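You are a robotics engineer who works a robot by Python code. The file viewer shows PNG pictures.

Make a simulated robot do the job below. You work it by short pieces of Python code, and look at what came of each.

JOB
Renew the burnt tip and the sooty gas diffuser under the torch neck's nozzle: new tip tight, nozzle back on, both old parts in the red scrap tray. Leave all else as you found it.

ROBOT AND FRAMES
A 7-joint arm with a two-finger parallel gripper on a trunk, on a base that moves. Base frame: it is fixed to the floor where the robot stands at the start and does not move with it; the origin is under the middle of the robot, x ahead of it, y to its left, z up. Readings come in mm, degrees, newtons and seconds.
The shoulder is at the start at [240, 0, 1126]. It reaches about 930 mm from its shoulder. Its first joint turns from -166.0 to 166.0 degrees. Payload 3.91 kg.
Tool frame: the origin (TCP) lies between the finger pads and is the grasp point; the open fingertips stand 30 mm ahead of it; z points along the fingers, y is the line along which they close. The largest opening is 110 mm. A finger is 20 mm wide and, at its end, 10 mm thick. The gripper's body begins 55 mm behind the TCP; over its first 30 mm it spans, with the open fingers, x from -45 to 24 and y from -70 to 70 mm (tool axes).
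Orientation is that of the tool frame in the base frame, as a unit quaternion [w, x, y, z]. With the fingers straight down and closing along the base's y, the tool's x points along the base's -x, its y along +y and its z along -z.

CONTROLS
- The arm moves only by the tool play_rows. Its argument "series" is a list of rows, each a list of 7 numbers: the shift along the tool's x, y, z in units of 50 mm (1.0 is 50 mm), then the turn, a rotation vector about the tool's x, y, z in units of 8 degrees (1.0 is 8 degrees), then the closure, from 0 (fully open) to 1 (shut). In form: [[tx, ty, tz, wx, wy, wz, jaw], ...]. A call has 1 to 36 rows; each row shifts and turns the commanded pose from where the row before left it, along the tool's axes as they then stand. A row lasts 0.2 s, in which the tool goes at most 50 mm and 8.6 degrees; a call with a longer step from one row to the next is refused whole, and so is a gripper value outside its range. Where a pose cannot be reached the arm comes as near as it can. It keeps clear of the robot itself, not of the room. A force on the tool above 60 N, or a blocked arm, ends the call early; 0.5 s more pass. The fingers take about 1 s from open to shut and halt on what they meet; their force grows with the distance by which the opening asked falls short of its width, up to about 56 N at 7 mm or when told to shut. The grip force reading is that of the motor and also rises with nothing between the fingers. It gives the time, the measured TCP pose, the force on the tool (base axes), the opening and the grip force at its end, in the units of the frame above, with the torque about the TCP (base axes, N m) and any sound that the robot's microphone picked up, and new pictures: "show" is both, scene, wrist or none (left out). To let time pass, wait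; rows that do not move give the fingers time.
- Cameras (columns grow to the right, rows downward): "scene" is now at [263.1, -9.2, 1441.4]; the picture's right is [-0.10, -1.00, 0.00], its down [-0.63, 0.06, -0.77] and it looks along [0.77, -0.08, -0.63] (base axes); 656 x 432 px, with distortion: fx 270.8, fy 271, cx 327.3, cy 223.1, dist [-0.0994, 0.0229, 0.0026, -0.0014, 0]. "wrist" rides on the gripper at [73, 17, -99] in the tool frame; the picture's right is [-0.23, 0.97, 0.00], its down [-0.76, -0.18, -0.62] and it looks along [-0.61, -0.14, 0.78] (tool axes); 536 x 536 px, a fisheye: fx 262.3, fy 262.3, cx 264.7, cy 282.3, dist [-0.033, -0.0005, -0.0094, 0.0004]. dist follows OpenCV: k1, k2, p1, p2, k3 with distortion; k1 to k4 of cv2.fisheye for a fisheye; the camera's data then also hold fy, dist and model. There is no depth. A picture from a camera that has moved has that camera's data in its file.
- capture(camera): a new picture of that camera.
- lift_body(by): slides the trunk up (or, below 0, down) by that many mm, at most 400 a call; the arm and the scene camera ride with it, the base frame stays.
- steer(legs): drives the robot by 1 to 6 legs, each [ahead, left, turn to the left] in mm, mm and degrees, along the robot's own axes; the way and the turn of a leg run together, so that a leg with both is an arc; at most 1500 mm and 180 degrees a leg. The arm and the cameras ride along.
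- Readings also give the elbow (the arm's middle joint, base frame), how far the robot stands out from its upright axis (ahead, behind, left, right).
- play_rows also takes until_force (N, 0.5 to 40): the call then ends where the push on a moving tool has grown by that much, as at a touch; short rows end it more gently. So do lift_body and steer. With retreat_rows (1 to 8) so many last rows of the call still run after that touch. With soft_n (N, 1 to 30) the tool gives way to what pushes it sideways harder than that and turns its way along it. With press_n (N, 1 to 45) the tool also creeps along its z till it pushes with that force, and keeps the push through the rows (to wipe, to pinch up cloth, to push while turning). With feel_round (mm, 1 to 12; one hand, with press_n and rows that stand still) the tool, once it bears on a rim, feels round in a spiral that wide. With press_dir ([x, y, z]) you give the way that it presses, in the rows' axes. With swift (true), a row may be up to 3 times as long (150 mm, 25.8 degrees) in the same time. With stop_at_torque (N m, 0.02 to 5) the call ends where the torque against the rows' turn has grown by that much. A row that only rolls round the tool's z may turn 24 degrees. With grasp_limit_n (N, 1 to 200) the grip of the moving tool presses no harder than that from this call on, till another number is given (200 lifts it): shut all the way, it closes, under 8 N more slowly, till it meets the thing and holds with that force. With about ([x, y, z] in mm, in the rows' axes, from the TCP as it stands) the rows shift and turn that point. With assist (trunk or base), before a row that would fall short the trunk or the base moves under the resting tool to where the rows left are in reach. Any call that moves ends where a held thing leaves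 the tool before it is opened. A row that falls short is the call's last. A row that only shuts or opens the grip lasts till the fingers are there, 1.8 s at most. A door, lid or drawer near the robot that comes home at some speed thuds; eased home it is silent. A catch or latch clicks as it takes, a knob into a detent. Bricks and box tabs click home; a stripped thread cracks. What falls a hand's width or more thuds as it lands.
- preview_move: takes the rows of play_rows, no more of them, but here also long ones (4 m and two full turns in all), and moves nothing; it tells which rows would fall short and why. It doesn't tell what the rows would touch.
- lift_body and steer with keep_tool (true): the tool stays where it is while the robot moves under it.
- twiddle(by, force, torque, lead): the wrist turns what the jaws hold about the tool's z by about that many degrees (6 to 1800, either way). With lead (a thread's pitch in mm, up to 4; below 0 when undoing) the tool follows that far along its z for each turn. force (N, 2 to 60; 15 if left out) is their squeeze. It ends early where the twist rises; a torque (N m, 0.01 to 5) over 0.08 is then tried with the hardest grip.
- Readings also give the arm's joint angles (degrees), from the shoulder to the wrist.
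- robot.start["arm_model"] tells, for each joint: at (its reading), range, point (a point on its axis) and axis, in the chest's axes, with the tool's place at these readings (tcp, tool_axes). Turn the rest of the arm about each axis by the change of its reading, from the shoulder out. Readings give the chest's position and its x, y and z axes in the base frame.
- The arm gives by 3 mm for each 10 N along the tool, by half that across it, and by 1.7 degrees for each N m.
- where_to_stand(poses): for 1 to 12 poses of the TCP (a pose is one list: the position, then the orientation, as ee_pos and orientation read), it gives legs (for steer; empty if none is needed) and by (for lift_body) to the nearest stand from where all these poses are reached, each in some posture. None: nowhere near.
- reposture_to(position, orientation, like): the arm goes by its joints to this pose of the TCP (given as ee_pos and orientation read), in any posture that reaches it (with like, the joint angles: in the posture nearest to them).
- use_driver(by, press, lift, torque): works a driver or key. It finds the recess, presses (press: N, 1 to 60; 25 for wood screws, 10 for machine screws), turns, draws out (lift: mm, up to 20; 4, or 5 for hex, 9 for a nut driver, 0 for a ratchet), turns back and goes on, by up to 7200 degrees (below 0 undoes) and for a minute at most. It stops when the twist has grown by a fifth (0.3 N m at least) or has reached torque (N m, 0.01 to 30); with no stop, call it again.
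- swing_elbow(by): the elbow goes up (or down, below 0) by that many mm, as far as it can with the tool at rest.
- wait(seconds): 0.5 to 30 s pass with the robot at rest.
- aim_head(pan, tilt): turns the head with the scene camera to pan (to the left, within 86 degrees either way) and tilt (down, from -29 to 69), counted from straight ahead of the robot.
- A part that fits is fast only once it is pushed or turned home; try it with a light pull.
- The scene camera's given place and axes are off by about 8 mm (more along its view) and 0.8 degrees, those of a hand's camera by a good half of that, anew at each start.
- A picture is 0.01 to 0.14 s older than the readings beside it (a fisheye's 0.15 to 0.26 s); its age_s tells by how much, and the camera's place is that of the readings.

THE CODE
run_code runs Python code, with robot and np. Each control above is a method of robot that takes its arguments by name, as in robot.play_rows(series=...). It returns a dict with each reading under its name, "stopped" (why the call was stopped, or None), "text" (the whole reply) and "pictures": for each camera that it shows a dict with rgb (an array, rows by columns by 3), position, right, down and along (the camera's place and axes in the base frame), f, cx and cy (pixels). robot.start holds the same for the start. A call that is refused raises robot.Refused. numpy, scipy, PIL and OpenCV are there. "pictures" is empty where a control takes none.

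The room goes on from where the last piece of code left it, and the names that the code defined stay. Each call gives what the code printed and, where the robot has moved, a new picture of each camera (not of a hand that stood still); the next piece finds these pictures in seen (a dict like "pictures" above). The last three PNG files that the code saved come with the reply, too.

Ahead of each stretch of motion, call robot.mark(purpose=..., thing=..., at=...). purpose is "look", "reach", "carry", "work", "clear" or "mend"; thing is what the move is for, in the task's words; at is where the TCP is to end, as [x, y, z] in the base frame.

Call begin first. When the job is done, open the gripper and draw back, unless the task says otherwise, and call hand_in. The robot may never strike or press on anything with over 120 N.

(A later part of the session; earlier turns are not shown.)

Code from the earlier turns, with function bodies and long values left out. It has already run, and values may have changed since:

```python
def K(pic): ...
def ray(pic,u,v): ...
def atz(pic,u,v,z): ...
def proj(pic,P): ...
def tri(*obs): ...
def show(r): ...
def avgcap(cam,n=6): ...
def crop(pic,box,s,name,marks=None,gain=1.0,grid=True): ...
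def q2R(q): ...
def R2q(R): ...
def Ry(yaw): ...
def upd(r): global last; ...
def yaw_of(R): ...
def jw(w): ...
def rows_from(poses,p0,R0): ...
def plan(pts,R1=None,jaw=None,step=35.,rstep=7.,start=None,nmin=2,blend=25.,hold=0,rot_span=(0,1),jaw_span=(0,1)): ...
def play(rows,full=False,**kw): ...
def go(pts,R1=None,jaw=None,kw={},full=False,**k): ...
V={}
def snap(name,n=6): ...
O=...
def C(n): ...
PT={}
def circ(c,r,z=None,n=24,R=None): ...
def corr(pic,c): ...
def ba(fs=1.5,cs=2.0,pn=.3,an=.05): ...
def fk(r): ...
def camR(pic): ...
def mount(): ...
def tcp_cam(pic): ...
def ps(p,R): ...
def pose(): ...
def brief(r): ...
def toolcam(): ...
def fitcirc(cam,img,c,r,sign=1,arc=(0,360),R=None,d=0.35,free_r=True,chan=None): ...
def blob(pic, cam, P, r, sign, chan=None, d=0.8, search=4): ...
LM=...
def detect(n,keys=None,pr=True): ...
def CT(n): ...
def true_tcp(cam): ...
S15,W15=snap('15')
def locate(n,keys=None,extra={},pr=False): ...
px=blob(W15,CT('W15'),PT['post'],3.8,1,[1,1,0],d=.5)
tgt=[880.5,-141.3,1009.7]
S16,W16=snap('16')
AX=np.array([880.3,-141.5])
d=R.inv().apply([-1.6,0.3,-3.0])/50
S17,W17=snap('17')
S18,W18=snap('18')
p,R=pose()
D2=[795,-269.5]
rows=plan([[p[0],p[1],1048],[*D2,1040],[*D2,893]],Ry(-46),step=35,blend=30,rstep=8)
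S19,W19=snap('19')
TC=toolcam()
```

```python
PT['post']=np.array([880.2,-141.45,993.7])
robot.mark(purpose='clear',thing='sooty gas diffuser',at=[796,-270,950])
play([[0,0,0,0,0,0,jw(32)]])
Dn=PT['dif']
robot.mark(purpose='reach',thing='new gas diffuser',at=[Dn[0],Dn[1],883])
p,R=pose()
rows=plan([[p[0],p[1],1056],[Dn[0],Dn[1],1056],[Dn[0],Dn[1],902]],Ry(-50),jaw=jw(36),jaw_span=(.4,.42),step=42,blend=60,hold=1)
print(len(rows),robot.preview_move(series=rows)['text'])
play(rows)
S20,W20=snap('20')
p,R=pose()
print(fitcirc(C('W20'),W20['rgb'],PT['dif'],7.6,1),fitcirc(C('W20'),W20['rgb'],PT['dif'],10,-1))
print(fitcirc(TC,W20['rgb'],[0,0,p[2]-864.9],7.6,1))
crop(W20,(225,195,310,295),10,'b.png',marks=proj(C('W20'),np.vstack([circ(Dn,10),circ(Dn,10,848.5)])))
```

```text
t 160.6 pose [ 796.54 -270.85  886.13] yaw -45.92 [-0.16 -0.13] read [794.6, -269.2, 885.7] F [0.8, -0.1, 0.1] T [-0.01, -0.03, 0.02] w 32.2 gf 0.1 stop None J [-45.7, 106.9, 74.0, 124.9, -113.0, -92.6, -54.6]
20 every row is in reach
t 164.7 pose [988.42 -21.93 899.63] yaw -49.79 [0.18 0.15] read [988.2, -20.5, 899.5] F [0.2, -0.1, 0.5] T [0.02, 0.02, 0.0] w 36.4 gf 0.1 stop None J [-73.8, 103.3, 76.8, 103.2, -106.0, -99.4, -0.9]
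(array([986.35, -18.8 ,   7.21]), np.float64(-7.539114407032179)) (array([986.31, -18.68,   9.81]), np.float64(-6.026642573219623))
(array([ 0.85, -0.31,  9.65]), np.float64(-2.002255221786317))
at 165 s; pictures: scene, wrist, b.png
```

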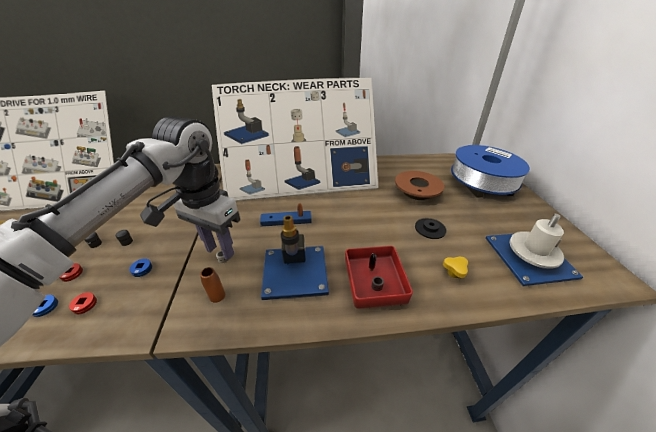

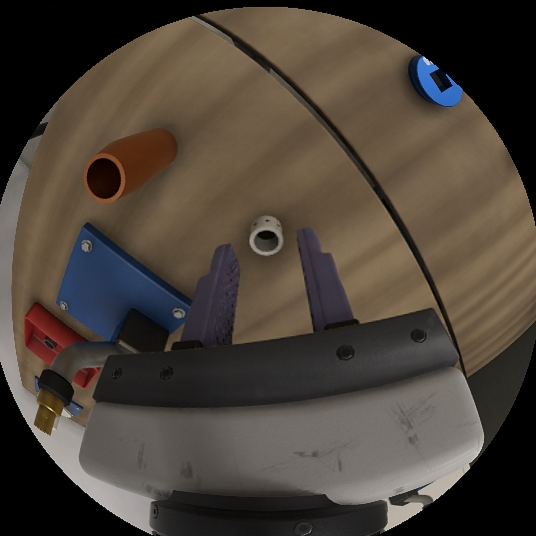

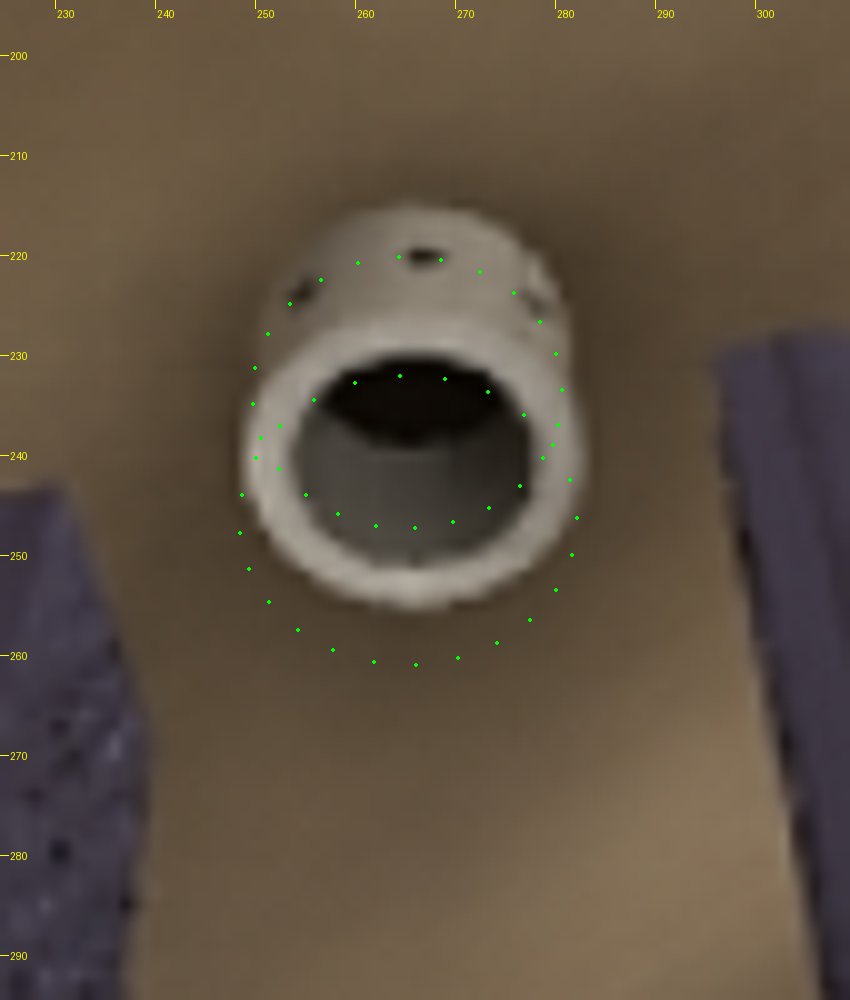

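```python
O['dif']['W20']=tuple(proj(C('W20'),[[986.33,-18.75,Dn[2]]])[0])
for k in ['NL','NR','FL']:
    r_,s_,ch=LM[k]; b=blob(W20,C('W20'),PT[k],r_,s_,ch,search=6); print(k,b,proj(C('W20'),[PT[k]]))
    if b[2]>.85: O[k]['W20']=tuple(b[0])
PT['nozB']=np.array([899.5,0,912.5]); O['nozB']={}
for n in ['W10','W11','W12','W13','W15','W16','W17','W18','W20']:
    b=blob(V[n],C(n),PT['nozB'],9.25,1,[1,0,0],search=6); print(n,b)
    if b[2]>.9: O['nozB'][n]=tuple(b[0])
ba(fs=.5,cs=.5,pn=1.,an=.25); TC=toolcam()
print(ps(*true_tcp(CT('W20'))))
p,R=true_tcp(CT('W20'))
F=[p+R.apply([sx*9.4,sy*y,30]) for sx in(-1,1) for sy in (-1,1) for y in (18.2,28)]
crop(S20,(190,215,250,275),16,'a.png',marks=proj(C('S20'),np.vstack([F,circ(PT['dif'],10,n=12)])))
```

```text
NL (array([ 86.38, 245.26]), np.float64(6.787400263937219), np.float64(1.0)) [[ 80.89 250.51]]
NR (array([ 63.88, 305.09]), np.float64(4.248733014207558), np.float64(0.8166666666666667)) [[ 59.95 310.04]]
FL (array([178.35, 312.54]), np.float64(7.362487158823819), np.float64(1.0)) [[175.23 319.06]]
W10 (array([193.77,  63.47]), np.float64(10.37512788963983), np.float64(1.0))
W11 (array([188.92,  62.  ]), np.float64(10.841047821257918), np.float64(1.0))
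W12 (array([132.63, 235.73]), np.float64(10.140817942178384), np.float64(1.0))
W13 (array([156.71,  90.96]), np.float64(10.306445610628181), np.float64(1.0))
W15 (array([367.21,  75.61]), np.float64(12.956197134343876), np.float64(1.0))
W16 (array([373.58,  74.31]), np.float64(13.209389760999787), np.float64(1.0))
W17 (array([377.08,  75.94]), np.float64(13.01395715353507), np.float64(1.0))
W18 (array([367.18,  78.93]), np.float64(12.96788786085252), np.float64(1.0))
W20 (array([ 90.07, 178.84]), np.float64(0.5860873368897885), np.float64(0.13333333333333333))
S [-1.06 -8.2  24.11  0.3   0.31  0.47  0.22  0.01 -0.07] [2.04 1.94 3.11 0.26 0.29 0.26 0.47 0.49 0.49]
W [-0.54 -3.23 -2.75  0.04 -0.07 -0.17 -0.28  0.43  0.11] [0.58 0.71 1.22 0.16 0.21 0.21 0.31 0.49 0.45]
fing [ 9.43 29.99] cost 59.08142533124362
NL [864.32 -85.97 858.37] [0.45 0.48 1.34]
NR [ 833.21 -176.62  858.66] [0.5  0.58 1.37]
FL [ 954.78 -116.84  858.52] [0.51 0.63 1.4 ]
FR [ 923.87 -207.65  858.24] [0.58 0.71 1.49]
noz [ 880.53 -142.   1026.55] [0.29 0.37 0.98]
dif [988.   -22.45 864.06] [0.76 0.81 1.39]
tip [1045.23 -214.34  892.34] [1.22 1.2  1.87]
hole [1068.02 -148.06  860.93] [1.07 1.06 1.76]
cardBL [1205.4   -56.67  847.03] [4.48 1.73 4.2 ]
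ball [ 880.26 -141.51 1025.17] [0.31 0.44 1.08]
post [ 879.93 -141.28  993.64] [1.88 3.71 6.41]
nozB [899.27  -0.17 912.67] [0.7  0.71 1.35]
[(('fing', 'W5', 1, -1), [2.6, -0.1]), (('fing', 'W10', 1, -1), [-0.6, -1.7]), (('fing', 'W10', 1, 1), [-3.4, 0.1])]
[988.35 -22.28 905.07] yaw -49.98 [ 0.11 -0.2 ]
at 165 s; pictures: a.png
```

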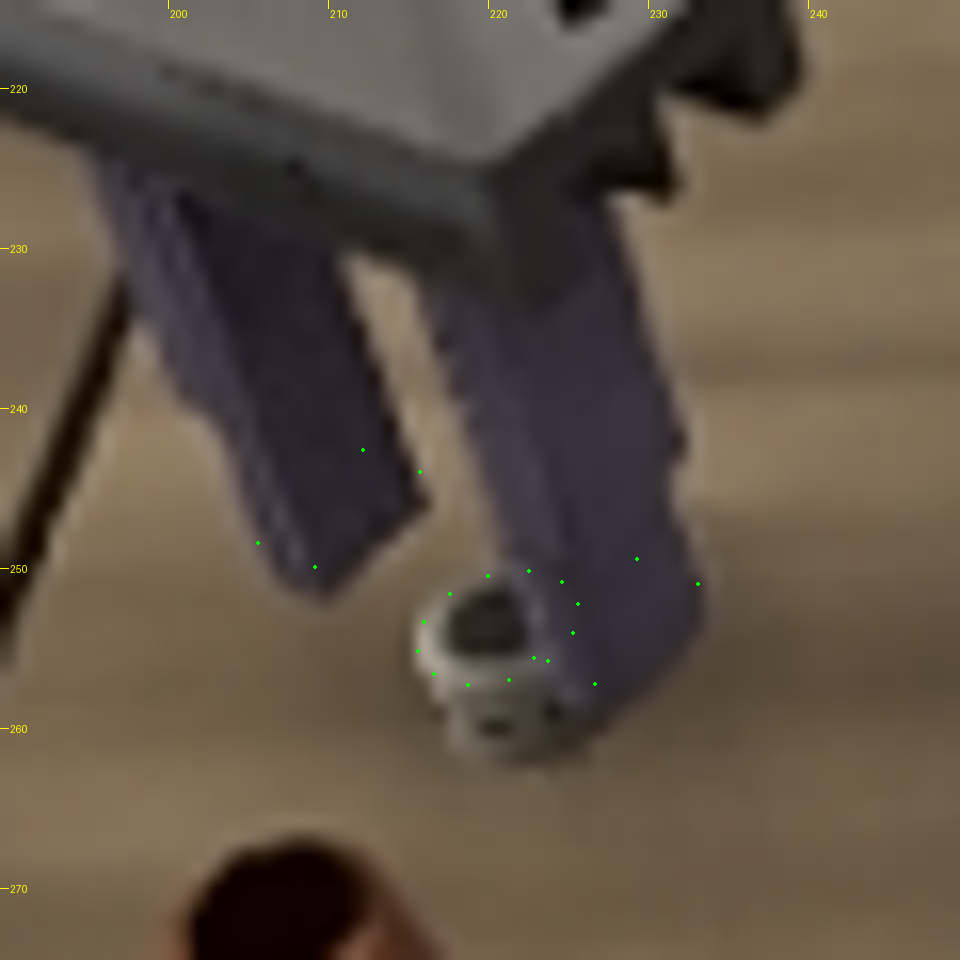

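```python
def settle(name,n=6):
    r=upd(robot.wait(seconds=0.5)); print('mean F',r.get('mean force'),'T',r['torque'],'w',r['grip_width'],'gf',r['gripper_force'],ps(*pose()), 'heard' in r['text'] and r['text'].split('heard')[1])
    FRESH.add('W'+name)
    return snap(name,n)
FRESH={'W0'}
S21,W21=settle('21')
print(W21['age_s'],S21['age_s'])
print(fitcirc(C('W21'),W21['rgb'],PT['dif'],7.3,1),fitcirc(C('W21'),W21['rgb'],PT['dif'],9.8,-1))
locate('W21',['NL','NR','FL','dif'],pr=True)
crop(W21,(225,195,310,295),10,'b.png',marks=proj(C('W21'),np.vstack([circ(PT['dif'],9.8),circ(PT['dif'],9.8,848)])))
```

```text
mean F [0.32, 0.09, 0.36] T [-0.01, 0.02, -0.03] w 36.4 gf 0.0 [988.18 -22.03 901.12] yaw -49.72 [0.18 0.07] False
0.182 0.086
(array([988.68, -23.22,   7.66]), np.float64(-7.0427149277102625)) (array([988.61, -22.97,  10.62]), np.float64(-4.972943920883515))
W21 NL [ 82.29 250.05] 6.7 1.0 None
W21 NR [ 61.18 309.17] 4.9 0.9 None
W21 FL [176.53 318.38] 6.6 1.0 None
W21 dif [266.35 246.32] 9.2 1.0 None
W21 ['NL', 'FL', 'dif'] cost 1.4 true [987.84 -22.03 899.77] yaw -49.86 [0.29 0.27] | enc [988.18 -22.03 901.12] yaw -49.72 [0.18 0.07]
at 165 s; pictures: scene, wrist, b.png
```

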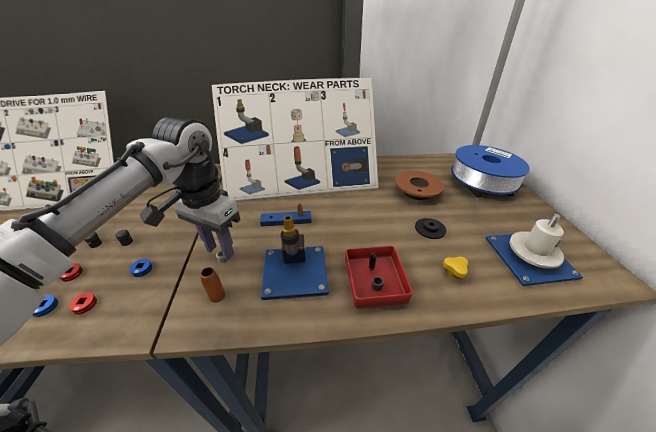

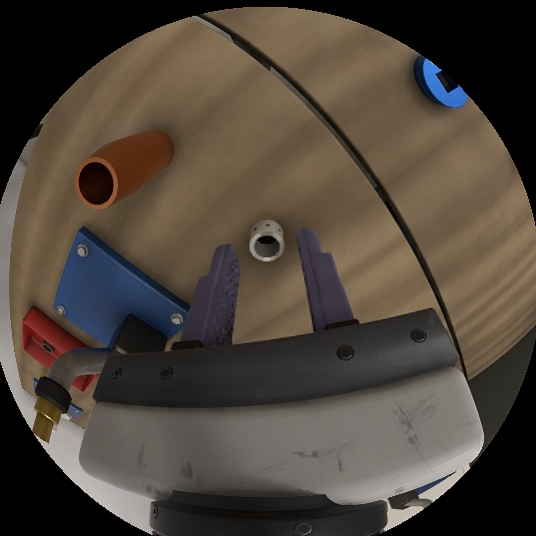

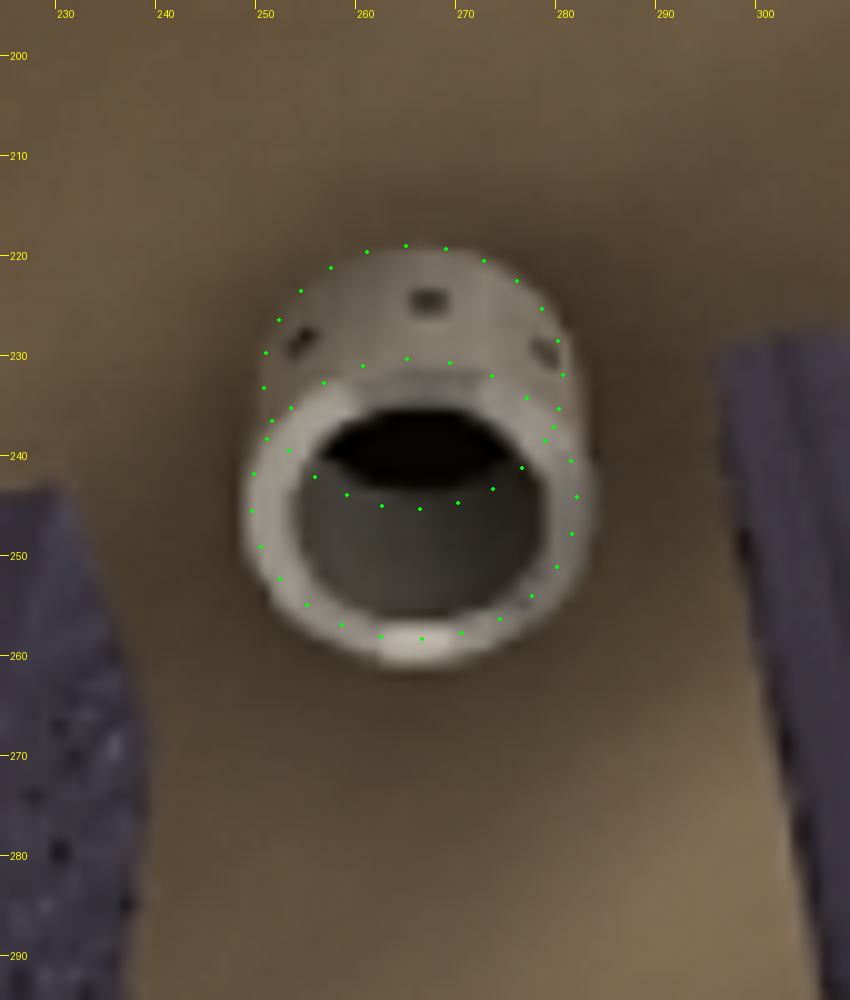

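```python
for k in O: O[k].pop('W20',None)
tgt=[988.3,-22.6,882.5]
robot.mark(purpose='reach',thing='new gas diffuser',at=tgt)
rows=plan([tgt],Ry(-50),jaw=jw(28),step=7)+[[0,0,0,0,0,0,1],[0,0,0,0,0,0,1]]
play(rows,grasp_limit_n=20)
S22,W22=snap('22'); FRESH.add('W22')
crop(W22,(225,195,310,295),8,'b.png',gain=1.5)
```

```text
t 168.0 pose [987.77 -22.06 882.69] yaw -50.36 [-0.21  0.33] read [986.0, -22.2, 883.8] F [0.3, -0.1, -0.1] T [0.02, 0.01, 0.01] w 19.0 gf 16.3 stop None J [-73.8, 102.5, 78.6, 104.3, -105.0, -98.1, -0.8]
at 168 s; pictures: scene, wrist, b.png
```

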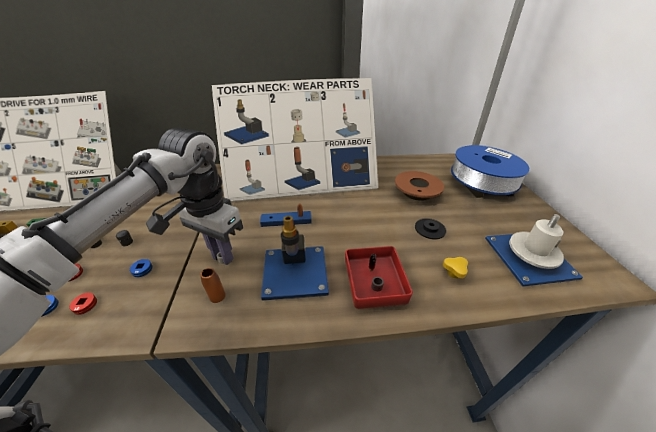

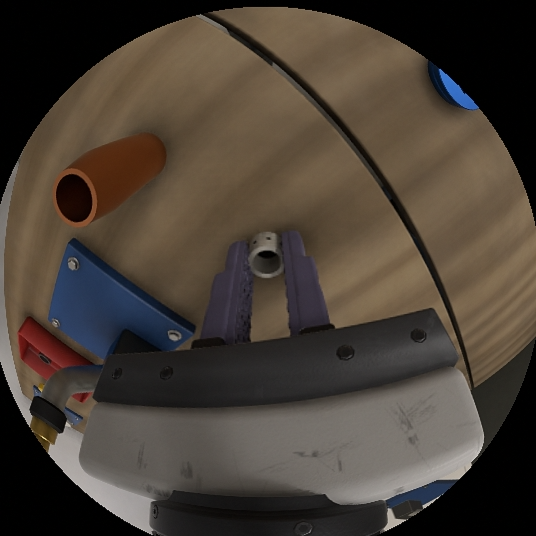

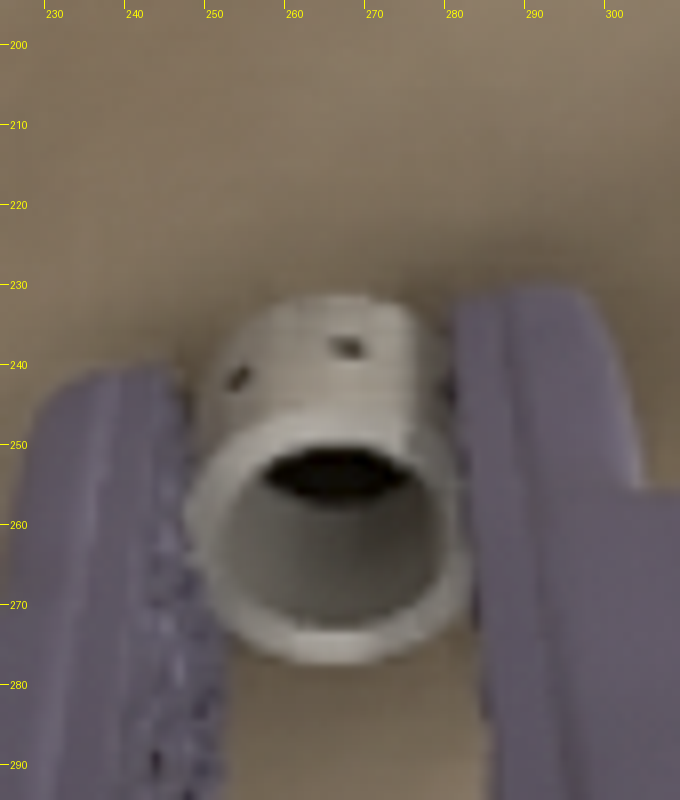

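```python
p,R=pose()
robot.mark(purpose='carry',thing='new gas diffuser',at=[*AX,1010])
rows=plan([[p[0],p[1],1060],[*AX,1062],[*AX,1034]],Ry(-50),step=35,blend=50)
print(len(rows),robot.preview_move(series=rows)['text'])
play(rows)
S23,W23=settle('23')
LM['nozB']=(9.25,1,[1,0,0])
locate('W23',['NL','NR','FL','hole','nozB'])
for n in ['W22','W23']: print(n,fitcirc(TC,V[n]['rgb'],[0,0,18],7.5,1))
crop(W23,(225,190,310,290),10,'b.png',gain=1.3,marks=proj(CT('W23'),np.vstack([circ(AX,7.5,975.5),circ(AX,14,962)])))
crop(S23,(260,180,320,250),14,'a.png',gain=1.3)
```

```text
13 every row is in reach
t 171.1 pose [ 877.98 -142.7  1032.19] yaw -49.85 [-0.14 -0.15] read [878.9, -141.1, 1031.7] F [0.4, 0.0, 0.0] T [-0.02, -0.01, -0.01] w 19.0 gf 16.2 stop None J [-65.6, 115.9, 61.3, 107.8, -124.9, -106.0, -22.6]
mean F [-0.41, 0.1, -0.02] T [0.01, 0.0, 0.02] w 19.0 gf 16.3 [ 878.19 -142.55 1032.4 ] yaw -49.87 [-0.18 -0.18] False
W23 ['NL', 'NR', 'FL', 'hole', 'nozB'] cost 1.4 true [ 879.52 -142.45 1032.44] yaw -49.80 [-0.03 -0.12] | enc [ 878.19 -142.55 1032.4 ] yaw -49.87 [-0.18 -0.18]
W22 (array([ 0.07, -0.24,  7.62]), np.float64(-5.6059489163787815))
W23 (array([ 0.16, -0.36,  7.69]), np.float64(-4.262257083467495))
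at 172 s; pictures: scene, wrist, b.png, a.png
```

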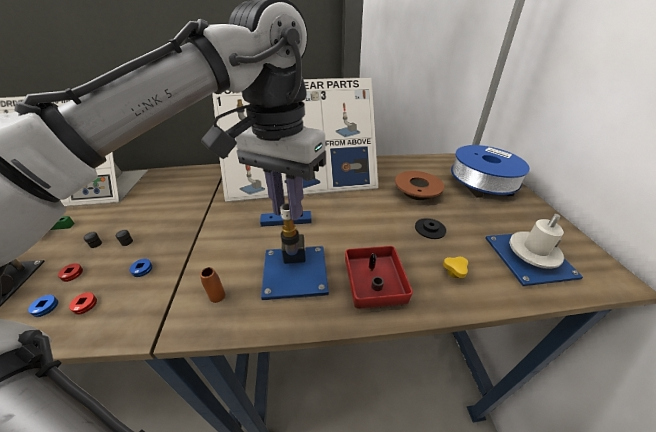

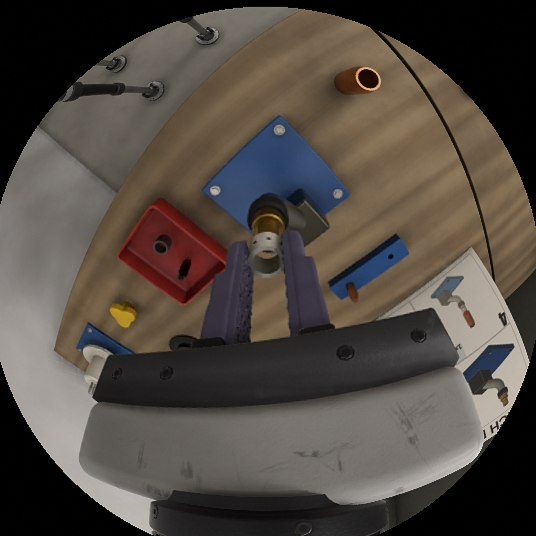

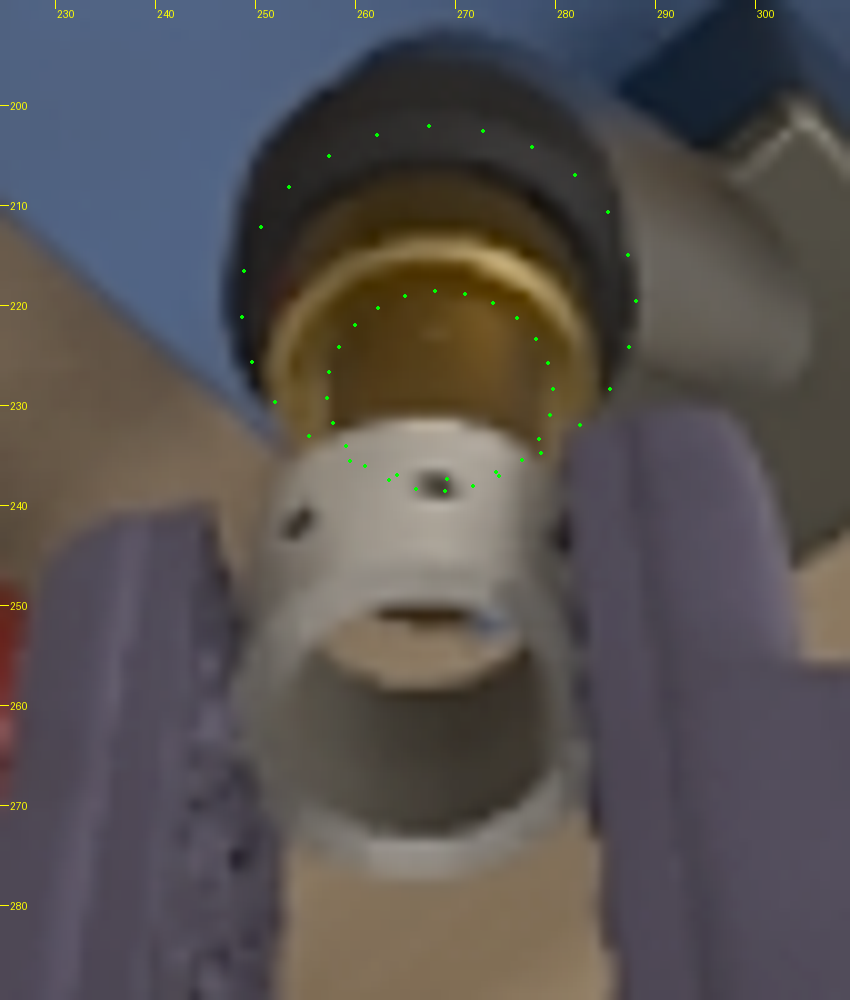

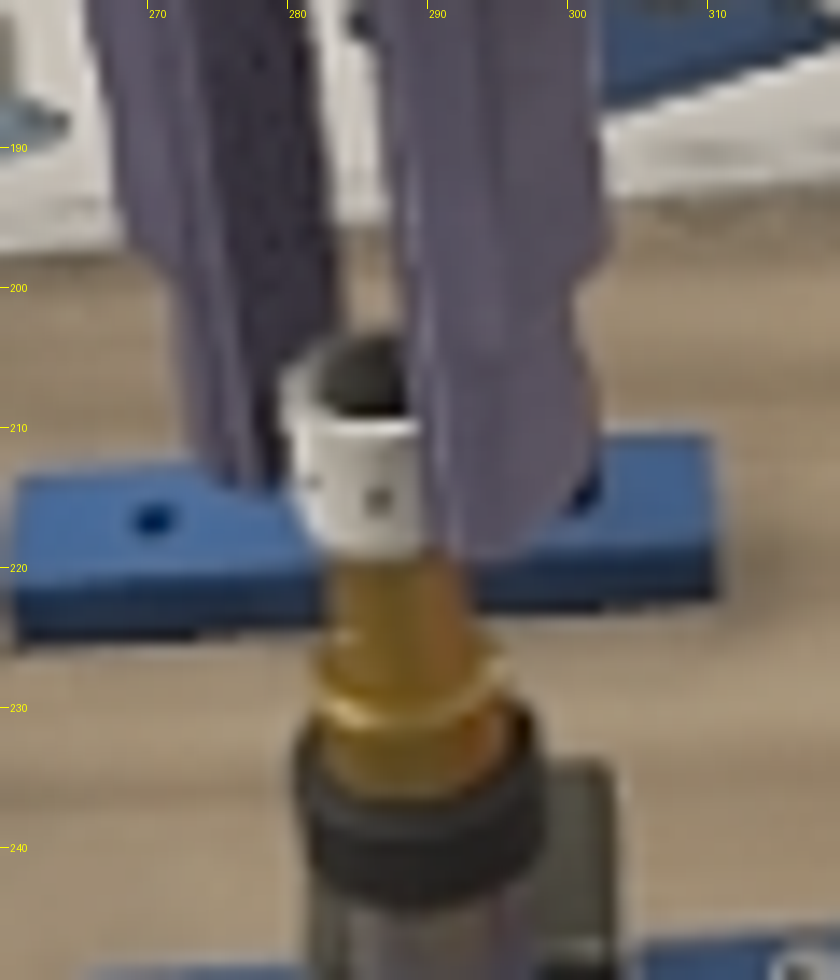

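```python
def wrows(deltas,jaw,rot=None):
    p,R=pose(); out=[]
    for d in deltas: out.append([*map(float,R.inv().apply(d)/50),0,0,0,jaw])
    if rot is not None: out[0][3:6]=list(map(float,np.degrees((R.inv()*rot).as_rotvec())/8))
    return out
robot.mark(purpose='carry',thing='new gas diffuser',at=[*AX,1009])
play(wrows([[0.9,1.1,-1.5],[0,0,-1.5]]+[[0,0,-2.5]]*10,1),until_force=4,full=True)
S24,W24=settle('24')
locate('W24',['NL','NR','FL','hole','nozB'])
print(fitcirc(TC,W24['rgb'],[0,0,18],7.5,1))
crop(W24,(225,190,310,290),10,'b.png',gain=1.3)
crop(S24,(260,180,320,250),14,'a.png',gain=1.3)
```

```text
clock: 173.2
ee_pos: [879.8, -141.1, 1026.6]
orientation: [0.0, 0.421, 0.907, -0.002]
wrist_force: [-0.3, 0.5, 0.3]
torque: [0.02, -0.05, -0.01]
grip_width: 19.0
gripper_force: 16.4
joint angles: [-65.5, 115.4, 61.6, 108.2, -124.4, -105.7, -22.7]
elbow: [752.5, 173.7, 1116.9]
joints allow a turn about the tool's z of: [200.0, -30.0]
trunk travel left (down, up): [-460.0, 222.0]
robot x, y, heading: [285.6, 37.2, -18.6]
stands out: [674.0, 340.0, 348.0, 340.0]
chest position: [417.1, -4.9, 946.2]
chest axes: [[0.949, -0.3153, 0.0001], [0.3153, 0.949, 0.0], [-0.0001, 0.0, 1.0]]
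head pan, tilt: [-5.6, 39.4]
stopped in row 6: the force on the tool changed by as much as was asked; the commanded pose now lies on the row's line, as far along as the tool got
t 173.2 pose [ 880.2  -142.83 1027.6 ] yaw -49.74 [-0.09 -0.21] read [879.8, -141.1, 1026.6] F [-0.3, 0.5, 0.3] T [0.02, -0.05, -0.01] w 19.0 gf 16.4 stop stopped in row 6: the force on the tool changed by as much as was asked; the commanded pose now lies on the row's line, as far along as the tool got J [-65.5, 115.4, 61.6, 108.2, -124.4, -105.7, -22.7]
mean F [0.06, -0.11, -0.17] T [-0.01, 0.0, 0.01] w 19.0 gf 16.1 [ 880.29 -142.84 1027.6 ] yaw -49.72 [-0.11 -0.22] False
W24 ['NL', 'NR', 'FL', 'hole', 'nozB'] cost 1.0 true [ 880.74 -142.52 1027.33] yaw -49.83 [-0.06 -0.12] | enc [ 880.29 -142.84 1027.6 ] yaw -49.72 [-0.11 -0.22]
(array([-0.08, -0.02,  7.53]), np.float64(-5.166601212718996))
at 174 s; pictures: scene, wrist, b.png, a.png
```

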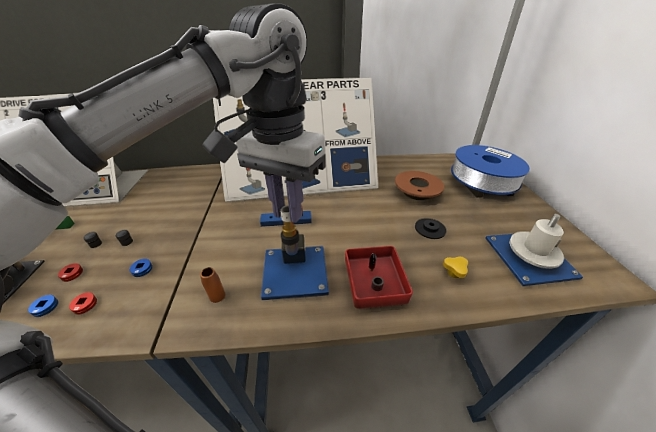

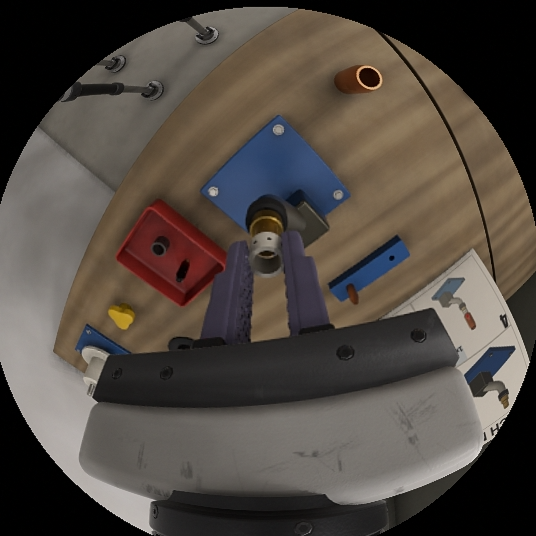

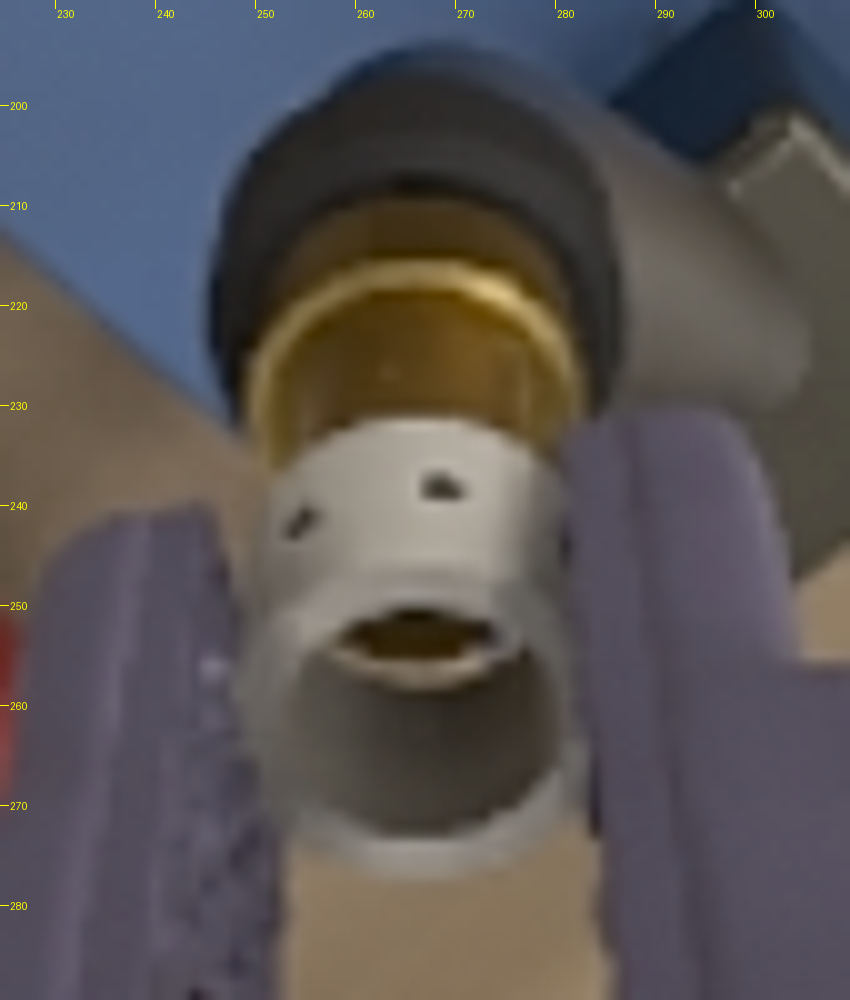

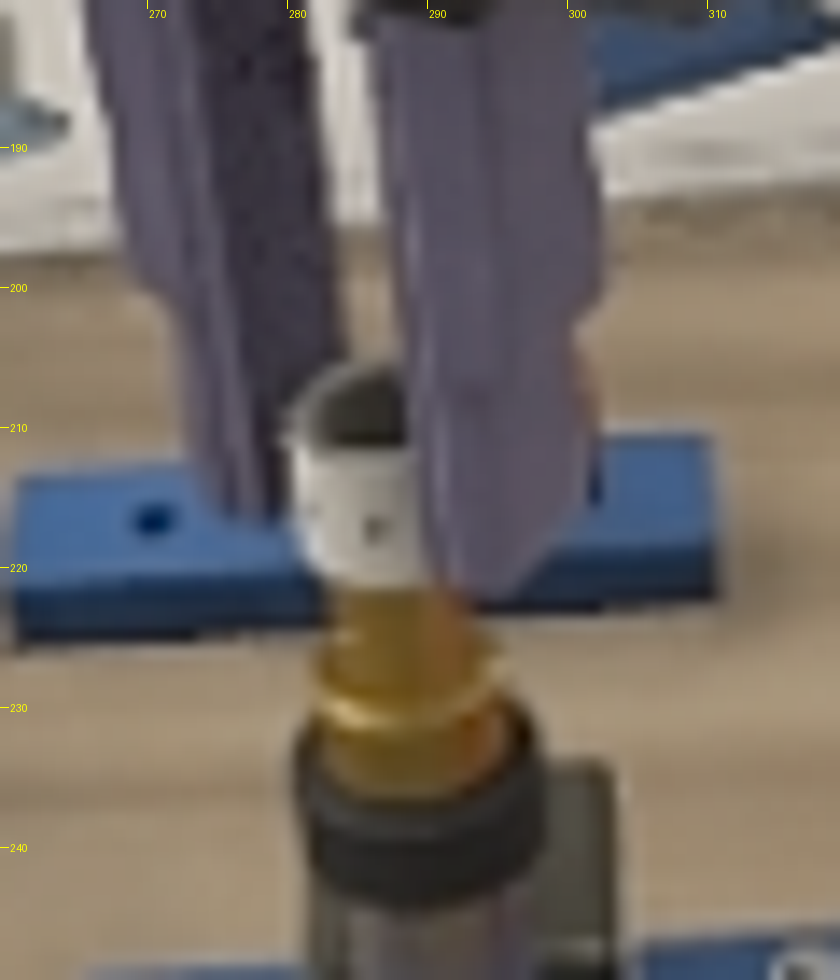

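```python
robot.mark(purpose='carry',thing='new gas diffuser',at=[*AX,1009])
play(wrows([[-0.8,1.25,0]],1))
S25,W25=settle('25')
locate('W25',['NL','NR','FL','hole','nozB'])
crop(W25,(225,190,310,290),10,'b.png',gain=1.3)
```

```text
t 174.2 pose [ 879.95 -141.18 1028.27] yaw -49.80 [-0.08 -0.27] read [879.2, -139.7, 1026.7] F [0.8, 0.1, 0.7] T [-0.01, 0.01, 0.03] w 19.0 gf 16.8 stop None J [-65.9, 115.3, 61.4, 108.5, -124.4, -105.8, -22.8]
mean F [1.75, -1.07, 0.35] T [-0.02, -0.02, 0.02] w 19.0 gf 16.5 [ 879.9  -141.29 1028.2 ] yaw -49.80 [-0.05 -0.29] False
W25 ['NL', 'NR', 'FL', 'hole', 'nozB'] cost 1.3 true [ 880.01 -140.95 1027.5 ] yaw -49.79 [-0.06 -0.23] | enc [ 879.9  -141.29 1028.2 ] yaw -49.80 [-0.05 -0.29]
at 175 s; pictures: scene, wrist, b.png
```

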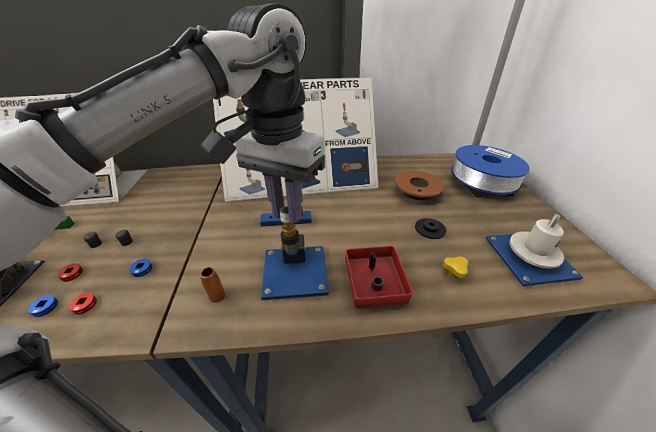

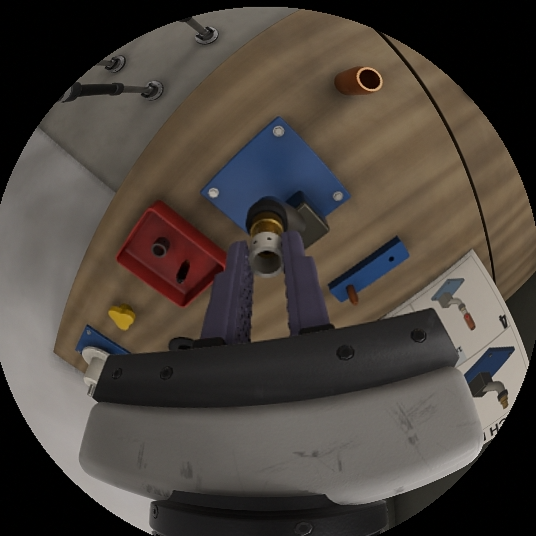

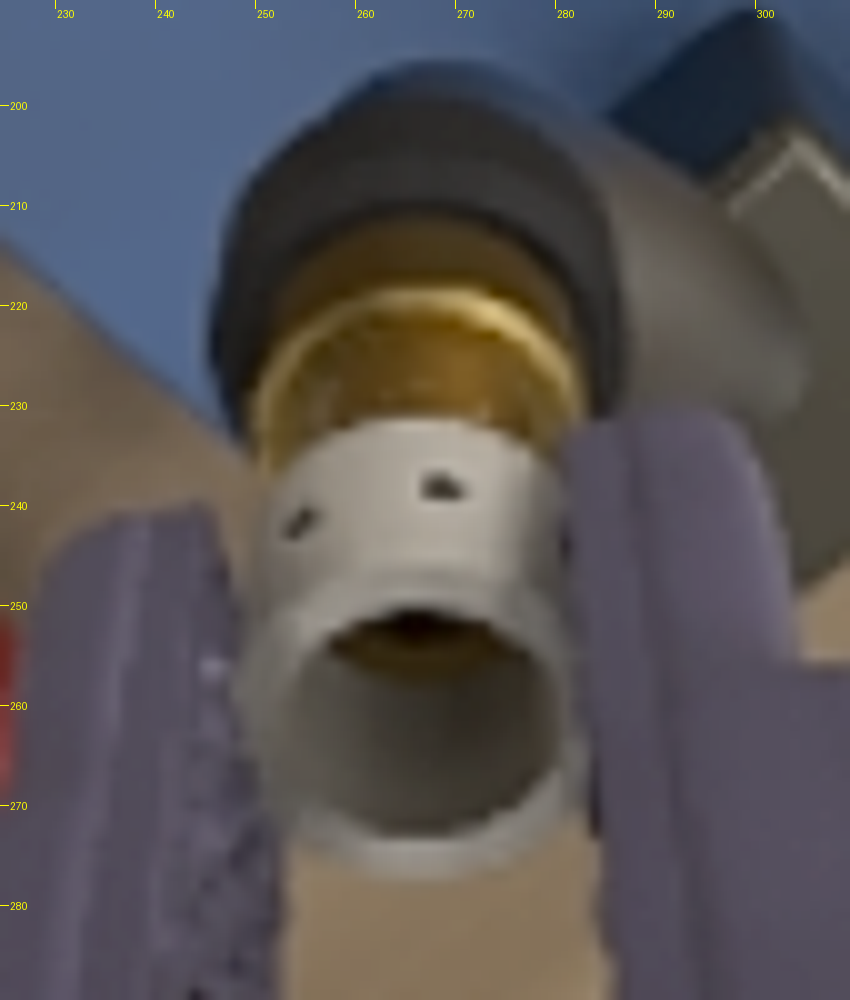

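```python
robot.mark(purpose='work',thing='new gas diffuser',at=[*AX,1009])
play([[0,0,0,0,0,0,1]]*12,press_n=6,feel_round=2,full=True)
S26,W26=settle('26')
locate('W26',['NL','NR','FL','hole','nozB'])
crop(W26,(225,190,310,290),10,'b.png',gain=1.3)
crop(S26,(260,180,320,250),14,'a.png',gain=1.3)
```

```text
clock: 181.1
ee_pos: [878.4, -140.4, 1009.4]
orientation: [-0.005, 0.42, 0.908, 0.004]
wrist_force: [0.0, 0.8, 1.5]
mean force: [0.67, -0.54, 3.67]
torque: [0.0, -0.01, -0.01]
grip_width: 19.0
gripper_force: 16.6
joint angles: [-65.3, 113.9, 62.8, 110.3, -122.9, -105.3, -23.9]
elbow: [753.5, 177.9, 1107.9]
joints allow a turn about the tool's z of: [200.0, -30.0]
the tool went since the first touch: [0.3, -0.9, -6.8]
trunk travel left (down, up): [-460.0, 222.0]
robot x, y, heading: [285.6, 37.2, -18.6]
stands out: [675.0, 340.0, 351.0, 340.0]
chest position: [417.1, -4.9, 946.1]
chest axes: [[0.949, -0.3153, 0.0], [0.3153, 0.949, 0.0], [0.0, 0.0, 1.0]]
head pan, tilt: [-5.6, 39.4]
stopped in row 12: it sank and bears again, or is held from two sides; the commanded pose is now the measured one
t 181.1 pose [ 880.13 -142.05 1009.95] yaw -49.68 [-0.17  0.74] read [878.4, -140.4, 1009.4] F [0.0, 0.8, 1.5] T [0.0, -0.01, -0.01] w 19.0 gf 16.6 stop stopped in row 12: it sank and bears again, or is held from two sides; the commanded pose is now the measured one J [-65.3, 113.9, 62.8, 110.3, -122.9, -105.3, -23.9]
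mean F [0.1, 0.37, 0.23] T [0.01, 0.01, 0.0] w 19.0 gf 16.2 [ 880.09 -142.11 1010.01] yaw -49.68 [-0.19  0.76] False
W26 ['NL', 'NR', 'FL', 'hole', 'nozB'] cost 0.8 true [ 879.79 -142.02 1009.64] yaw -49.70 [-0.28  0.74] | enc [ 880.09 -142.11 1010.01] yaw -49.68 [-0.19  0.76]
at 182 s; pictures: scene, wrist, b.png, a.png
```

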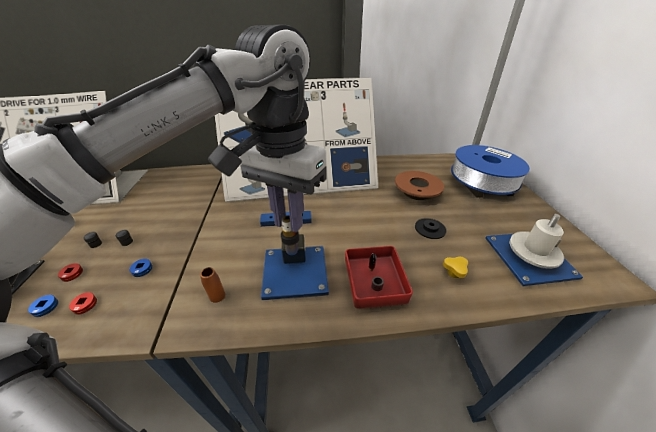

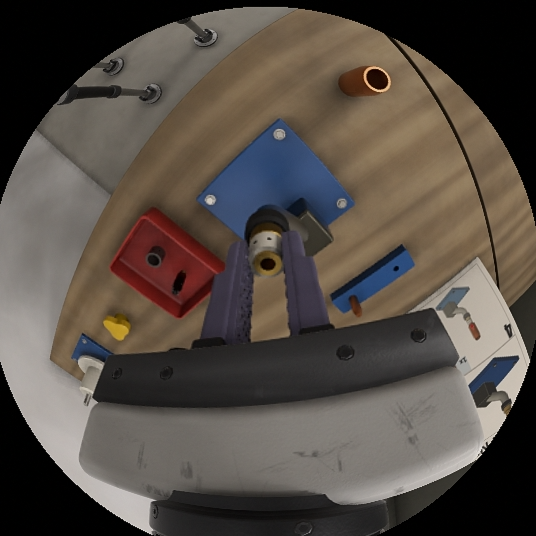

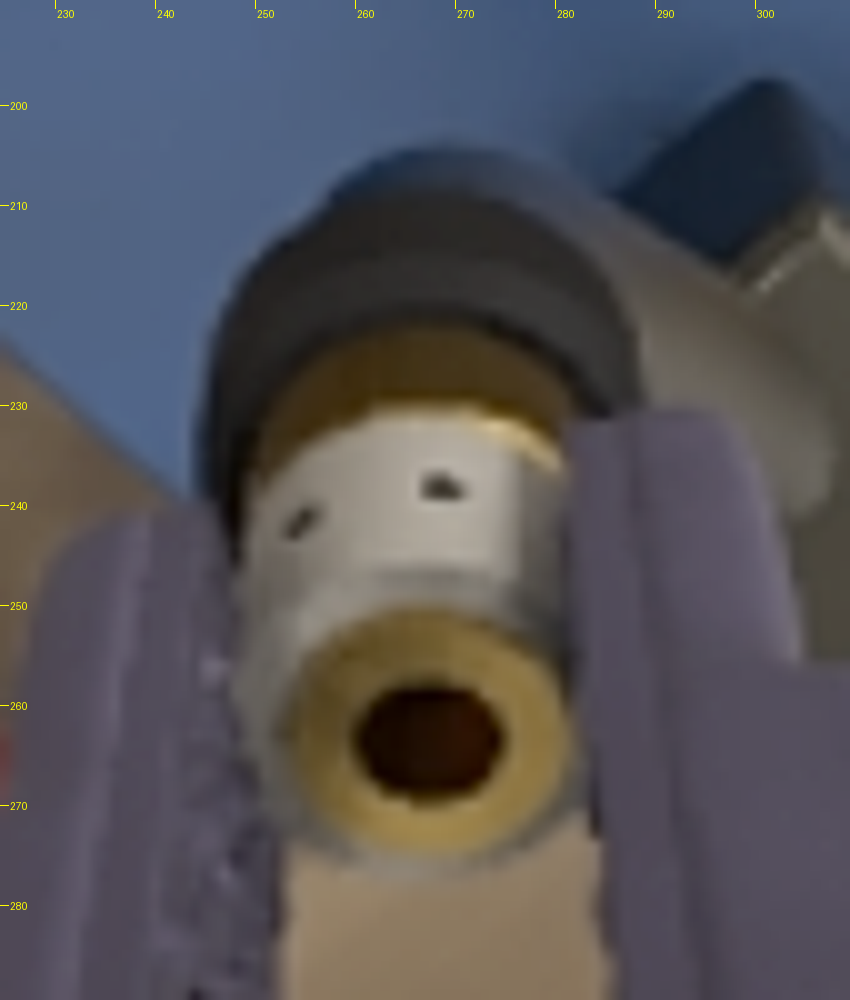

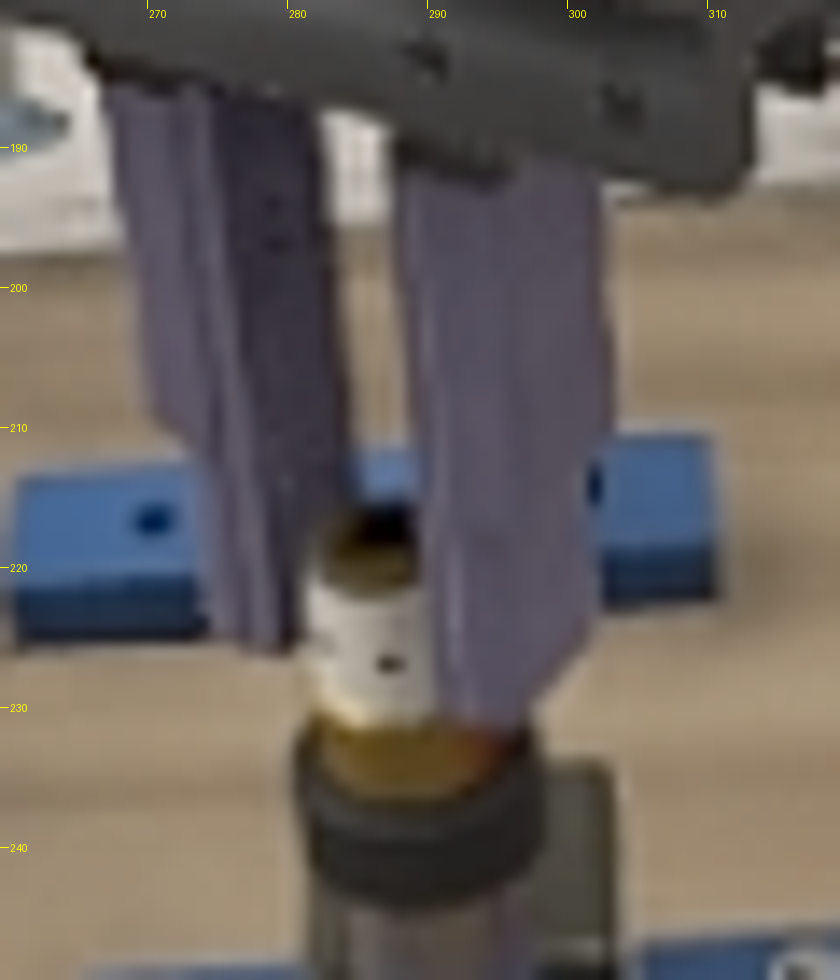

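```python
b=blob(W26,CT('W26'),PT['post'],3.8,1,[1,1,0],d=.5); O['post']['W26']=tuple(b[0])
robot.mark(purpose='clear',thing='new gas diffuser',at=[*AX,1045])
play([[0,0,0,0,0,0,jw(30)]])
Tn=PT['tip']
robot.mark(purpose='reach',thing='new tip',at=[Tn[0],Tn[1],898])
p,R=pose()
rows=plan([[p[0],p[1],1056],[Tn[0],Tn[1],1030],[Tn[0],Tn[1],928]],Ry(-45),step=35,blend=45,rot_span=(.1,.8))
print(len(rows),robot.preview_move(series=rows)['text'])
play(rows)
S27,W27=settle('27')
locate('W27',['NL','NR','FL','FR','hole'],pr=True)
M=np.vstack([circ(Tn,5,861.5),circ(Tn,2.5,892.5)])
crop(W27,(225,190,310,290),10,'b.png',gain=1.3,marks=proj(C('W27'),M))
crop(S27,(260,170,330,250),12,'a.png',gain=1.3)
```

```text
t 182.2 pose [ 880.09 -142.11 1010.01] yaw -49.68 [-0.19  0.76] read [878.4, -140.5, 1009.5] F [-0.3, 0.0, 0.8] T [0.0, -0.01, -0.01] w 30.0 gf 0.0 stop None J [-65.3, 113.9, 62.8, 110.3, -122.9, -105.3, -23.9]
12 every row is in reach
t 185.0 pose [1043.89 -213.35  927.22] yaw -45.19 [-0.03 -0.3 ] read [1043.6, -213.0, 928.0] F [-0.2, -0.5, -0.5] T [0.03, -0.02, 0.02] w 30.0 gf 0.2 stop None J [-43.3, 108.3, 82.6, 81.5, -107.4, -99.4, -14.2]
mean F [0.12, 0.14, 0.05] T [-0.02, -0.02, 0.01] w 30.0 gf 0.0 [1043.81 -213.24  927.29] yaw -45.19 [-0.01 -0.36] False
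W27 NL [142.46   0.33] 0.2 0.0 None
W27 NR [59.4  82.07] 0.3 0.0 None
W27 FL [225.32  42.91] 8.0 1.0 None
W27 FR [122.68 142.8 ] 8.2 1.0 None
W27 hole [350.28 168.55] 8.3 1.0 None
W27 ['FL', 'FR', 'hole'] cost 1.4 true [1043.77 -212.99  927.87] yaw -45.17 [ 0.11 -0.19] | enc [1043.81 -213.24  927.29] yaw -45.19 [-0.01 -0.36]
at 185 s; pictures: scene, wrist, b.png, a.png
```

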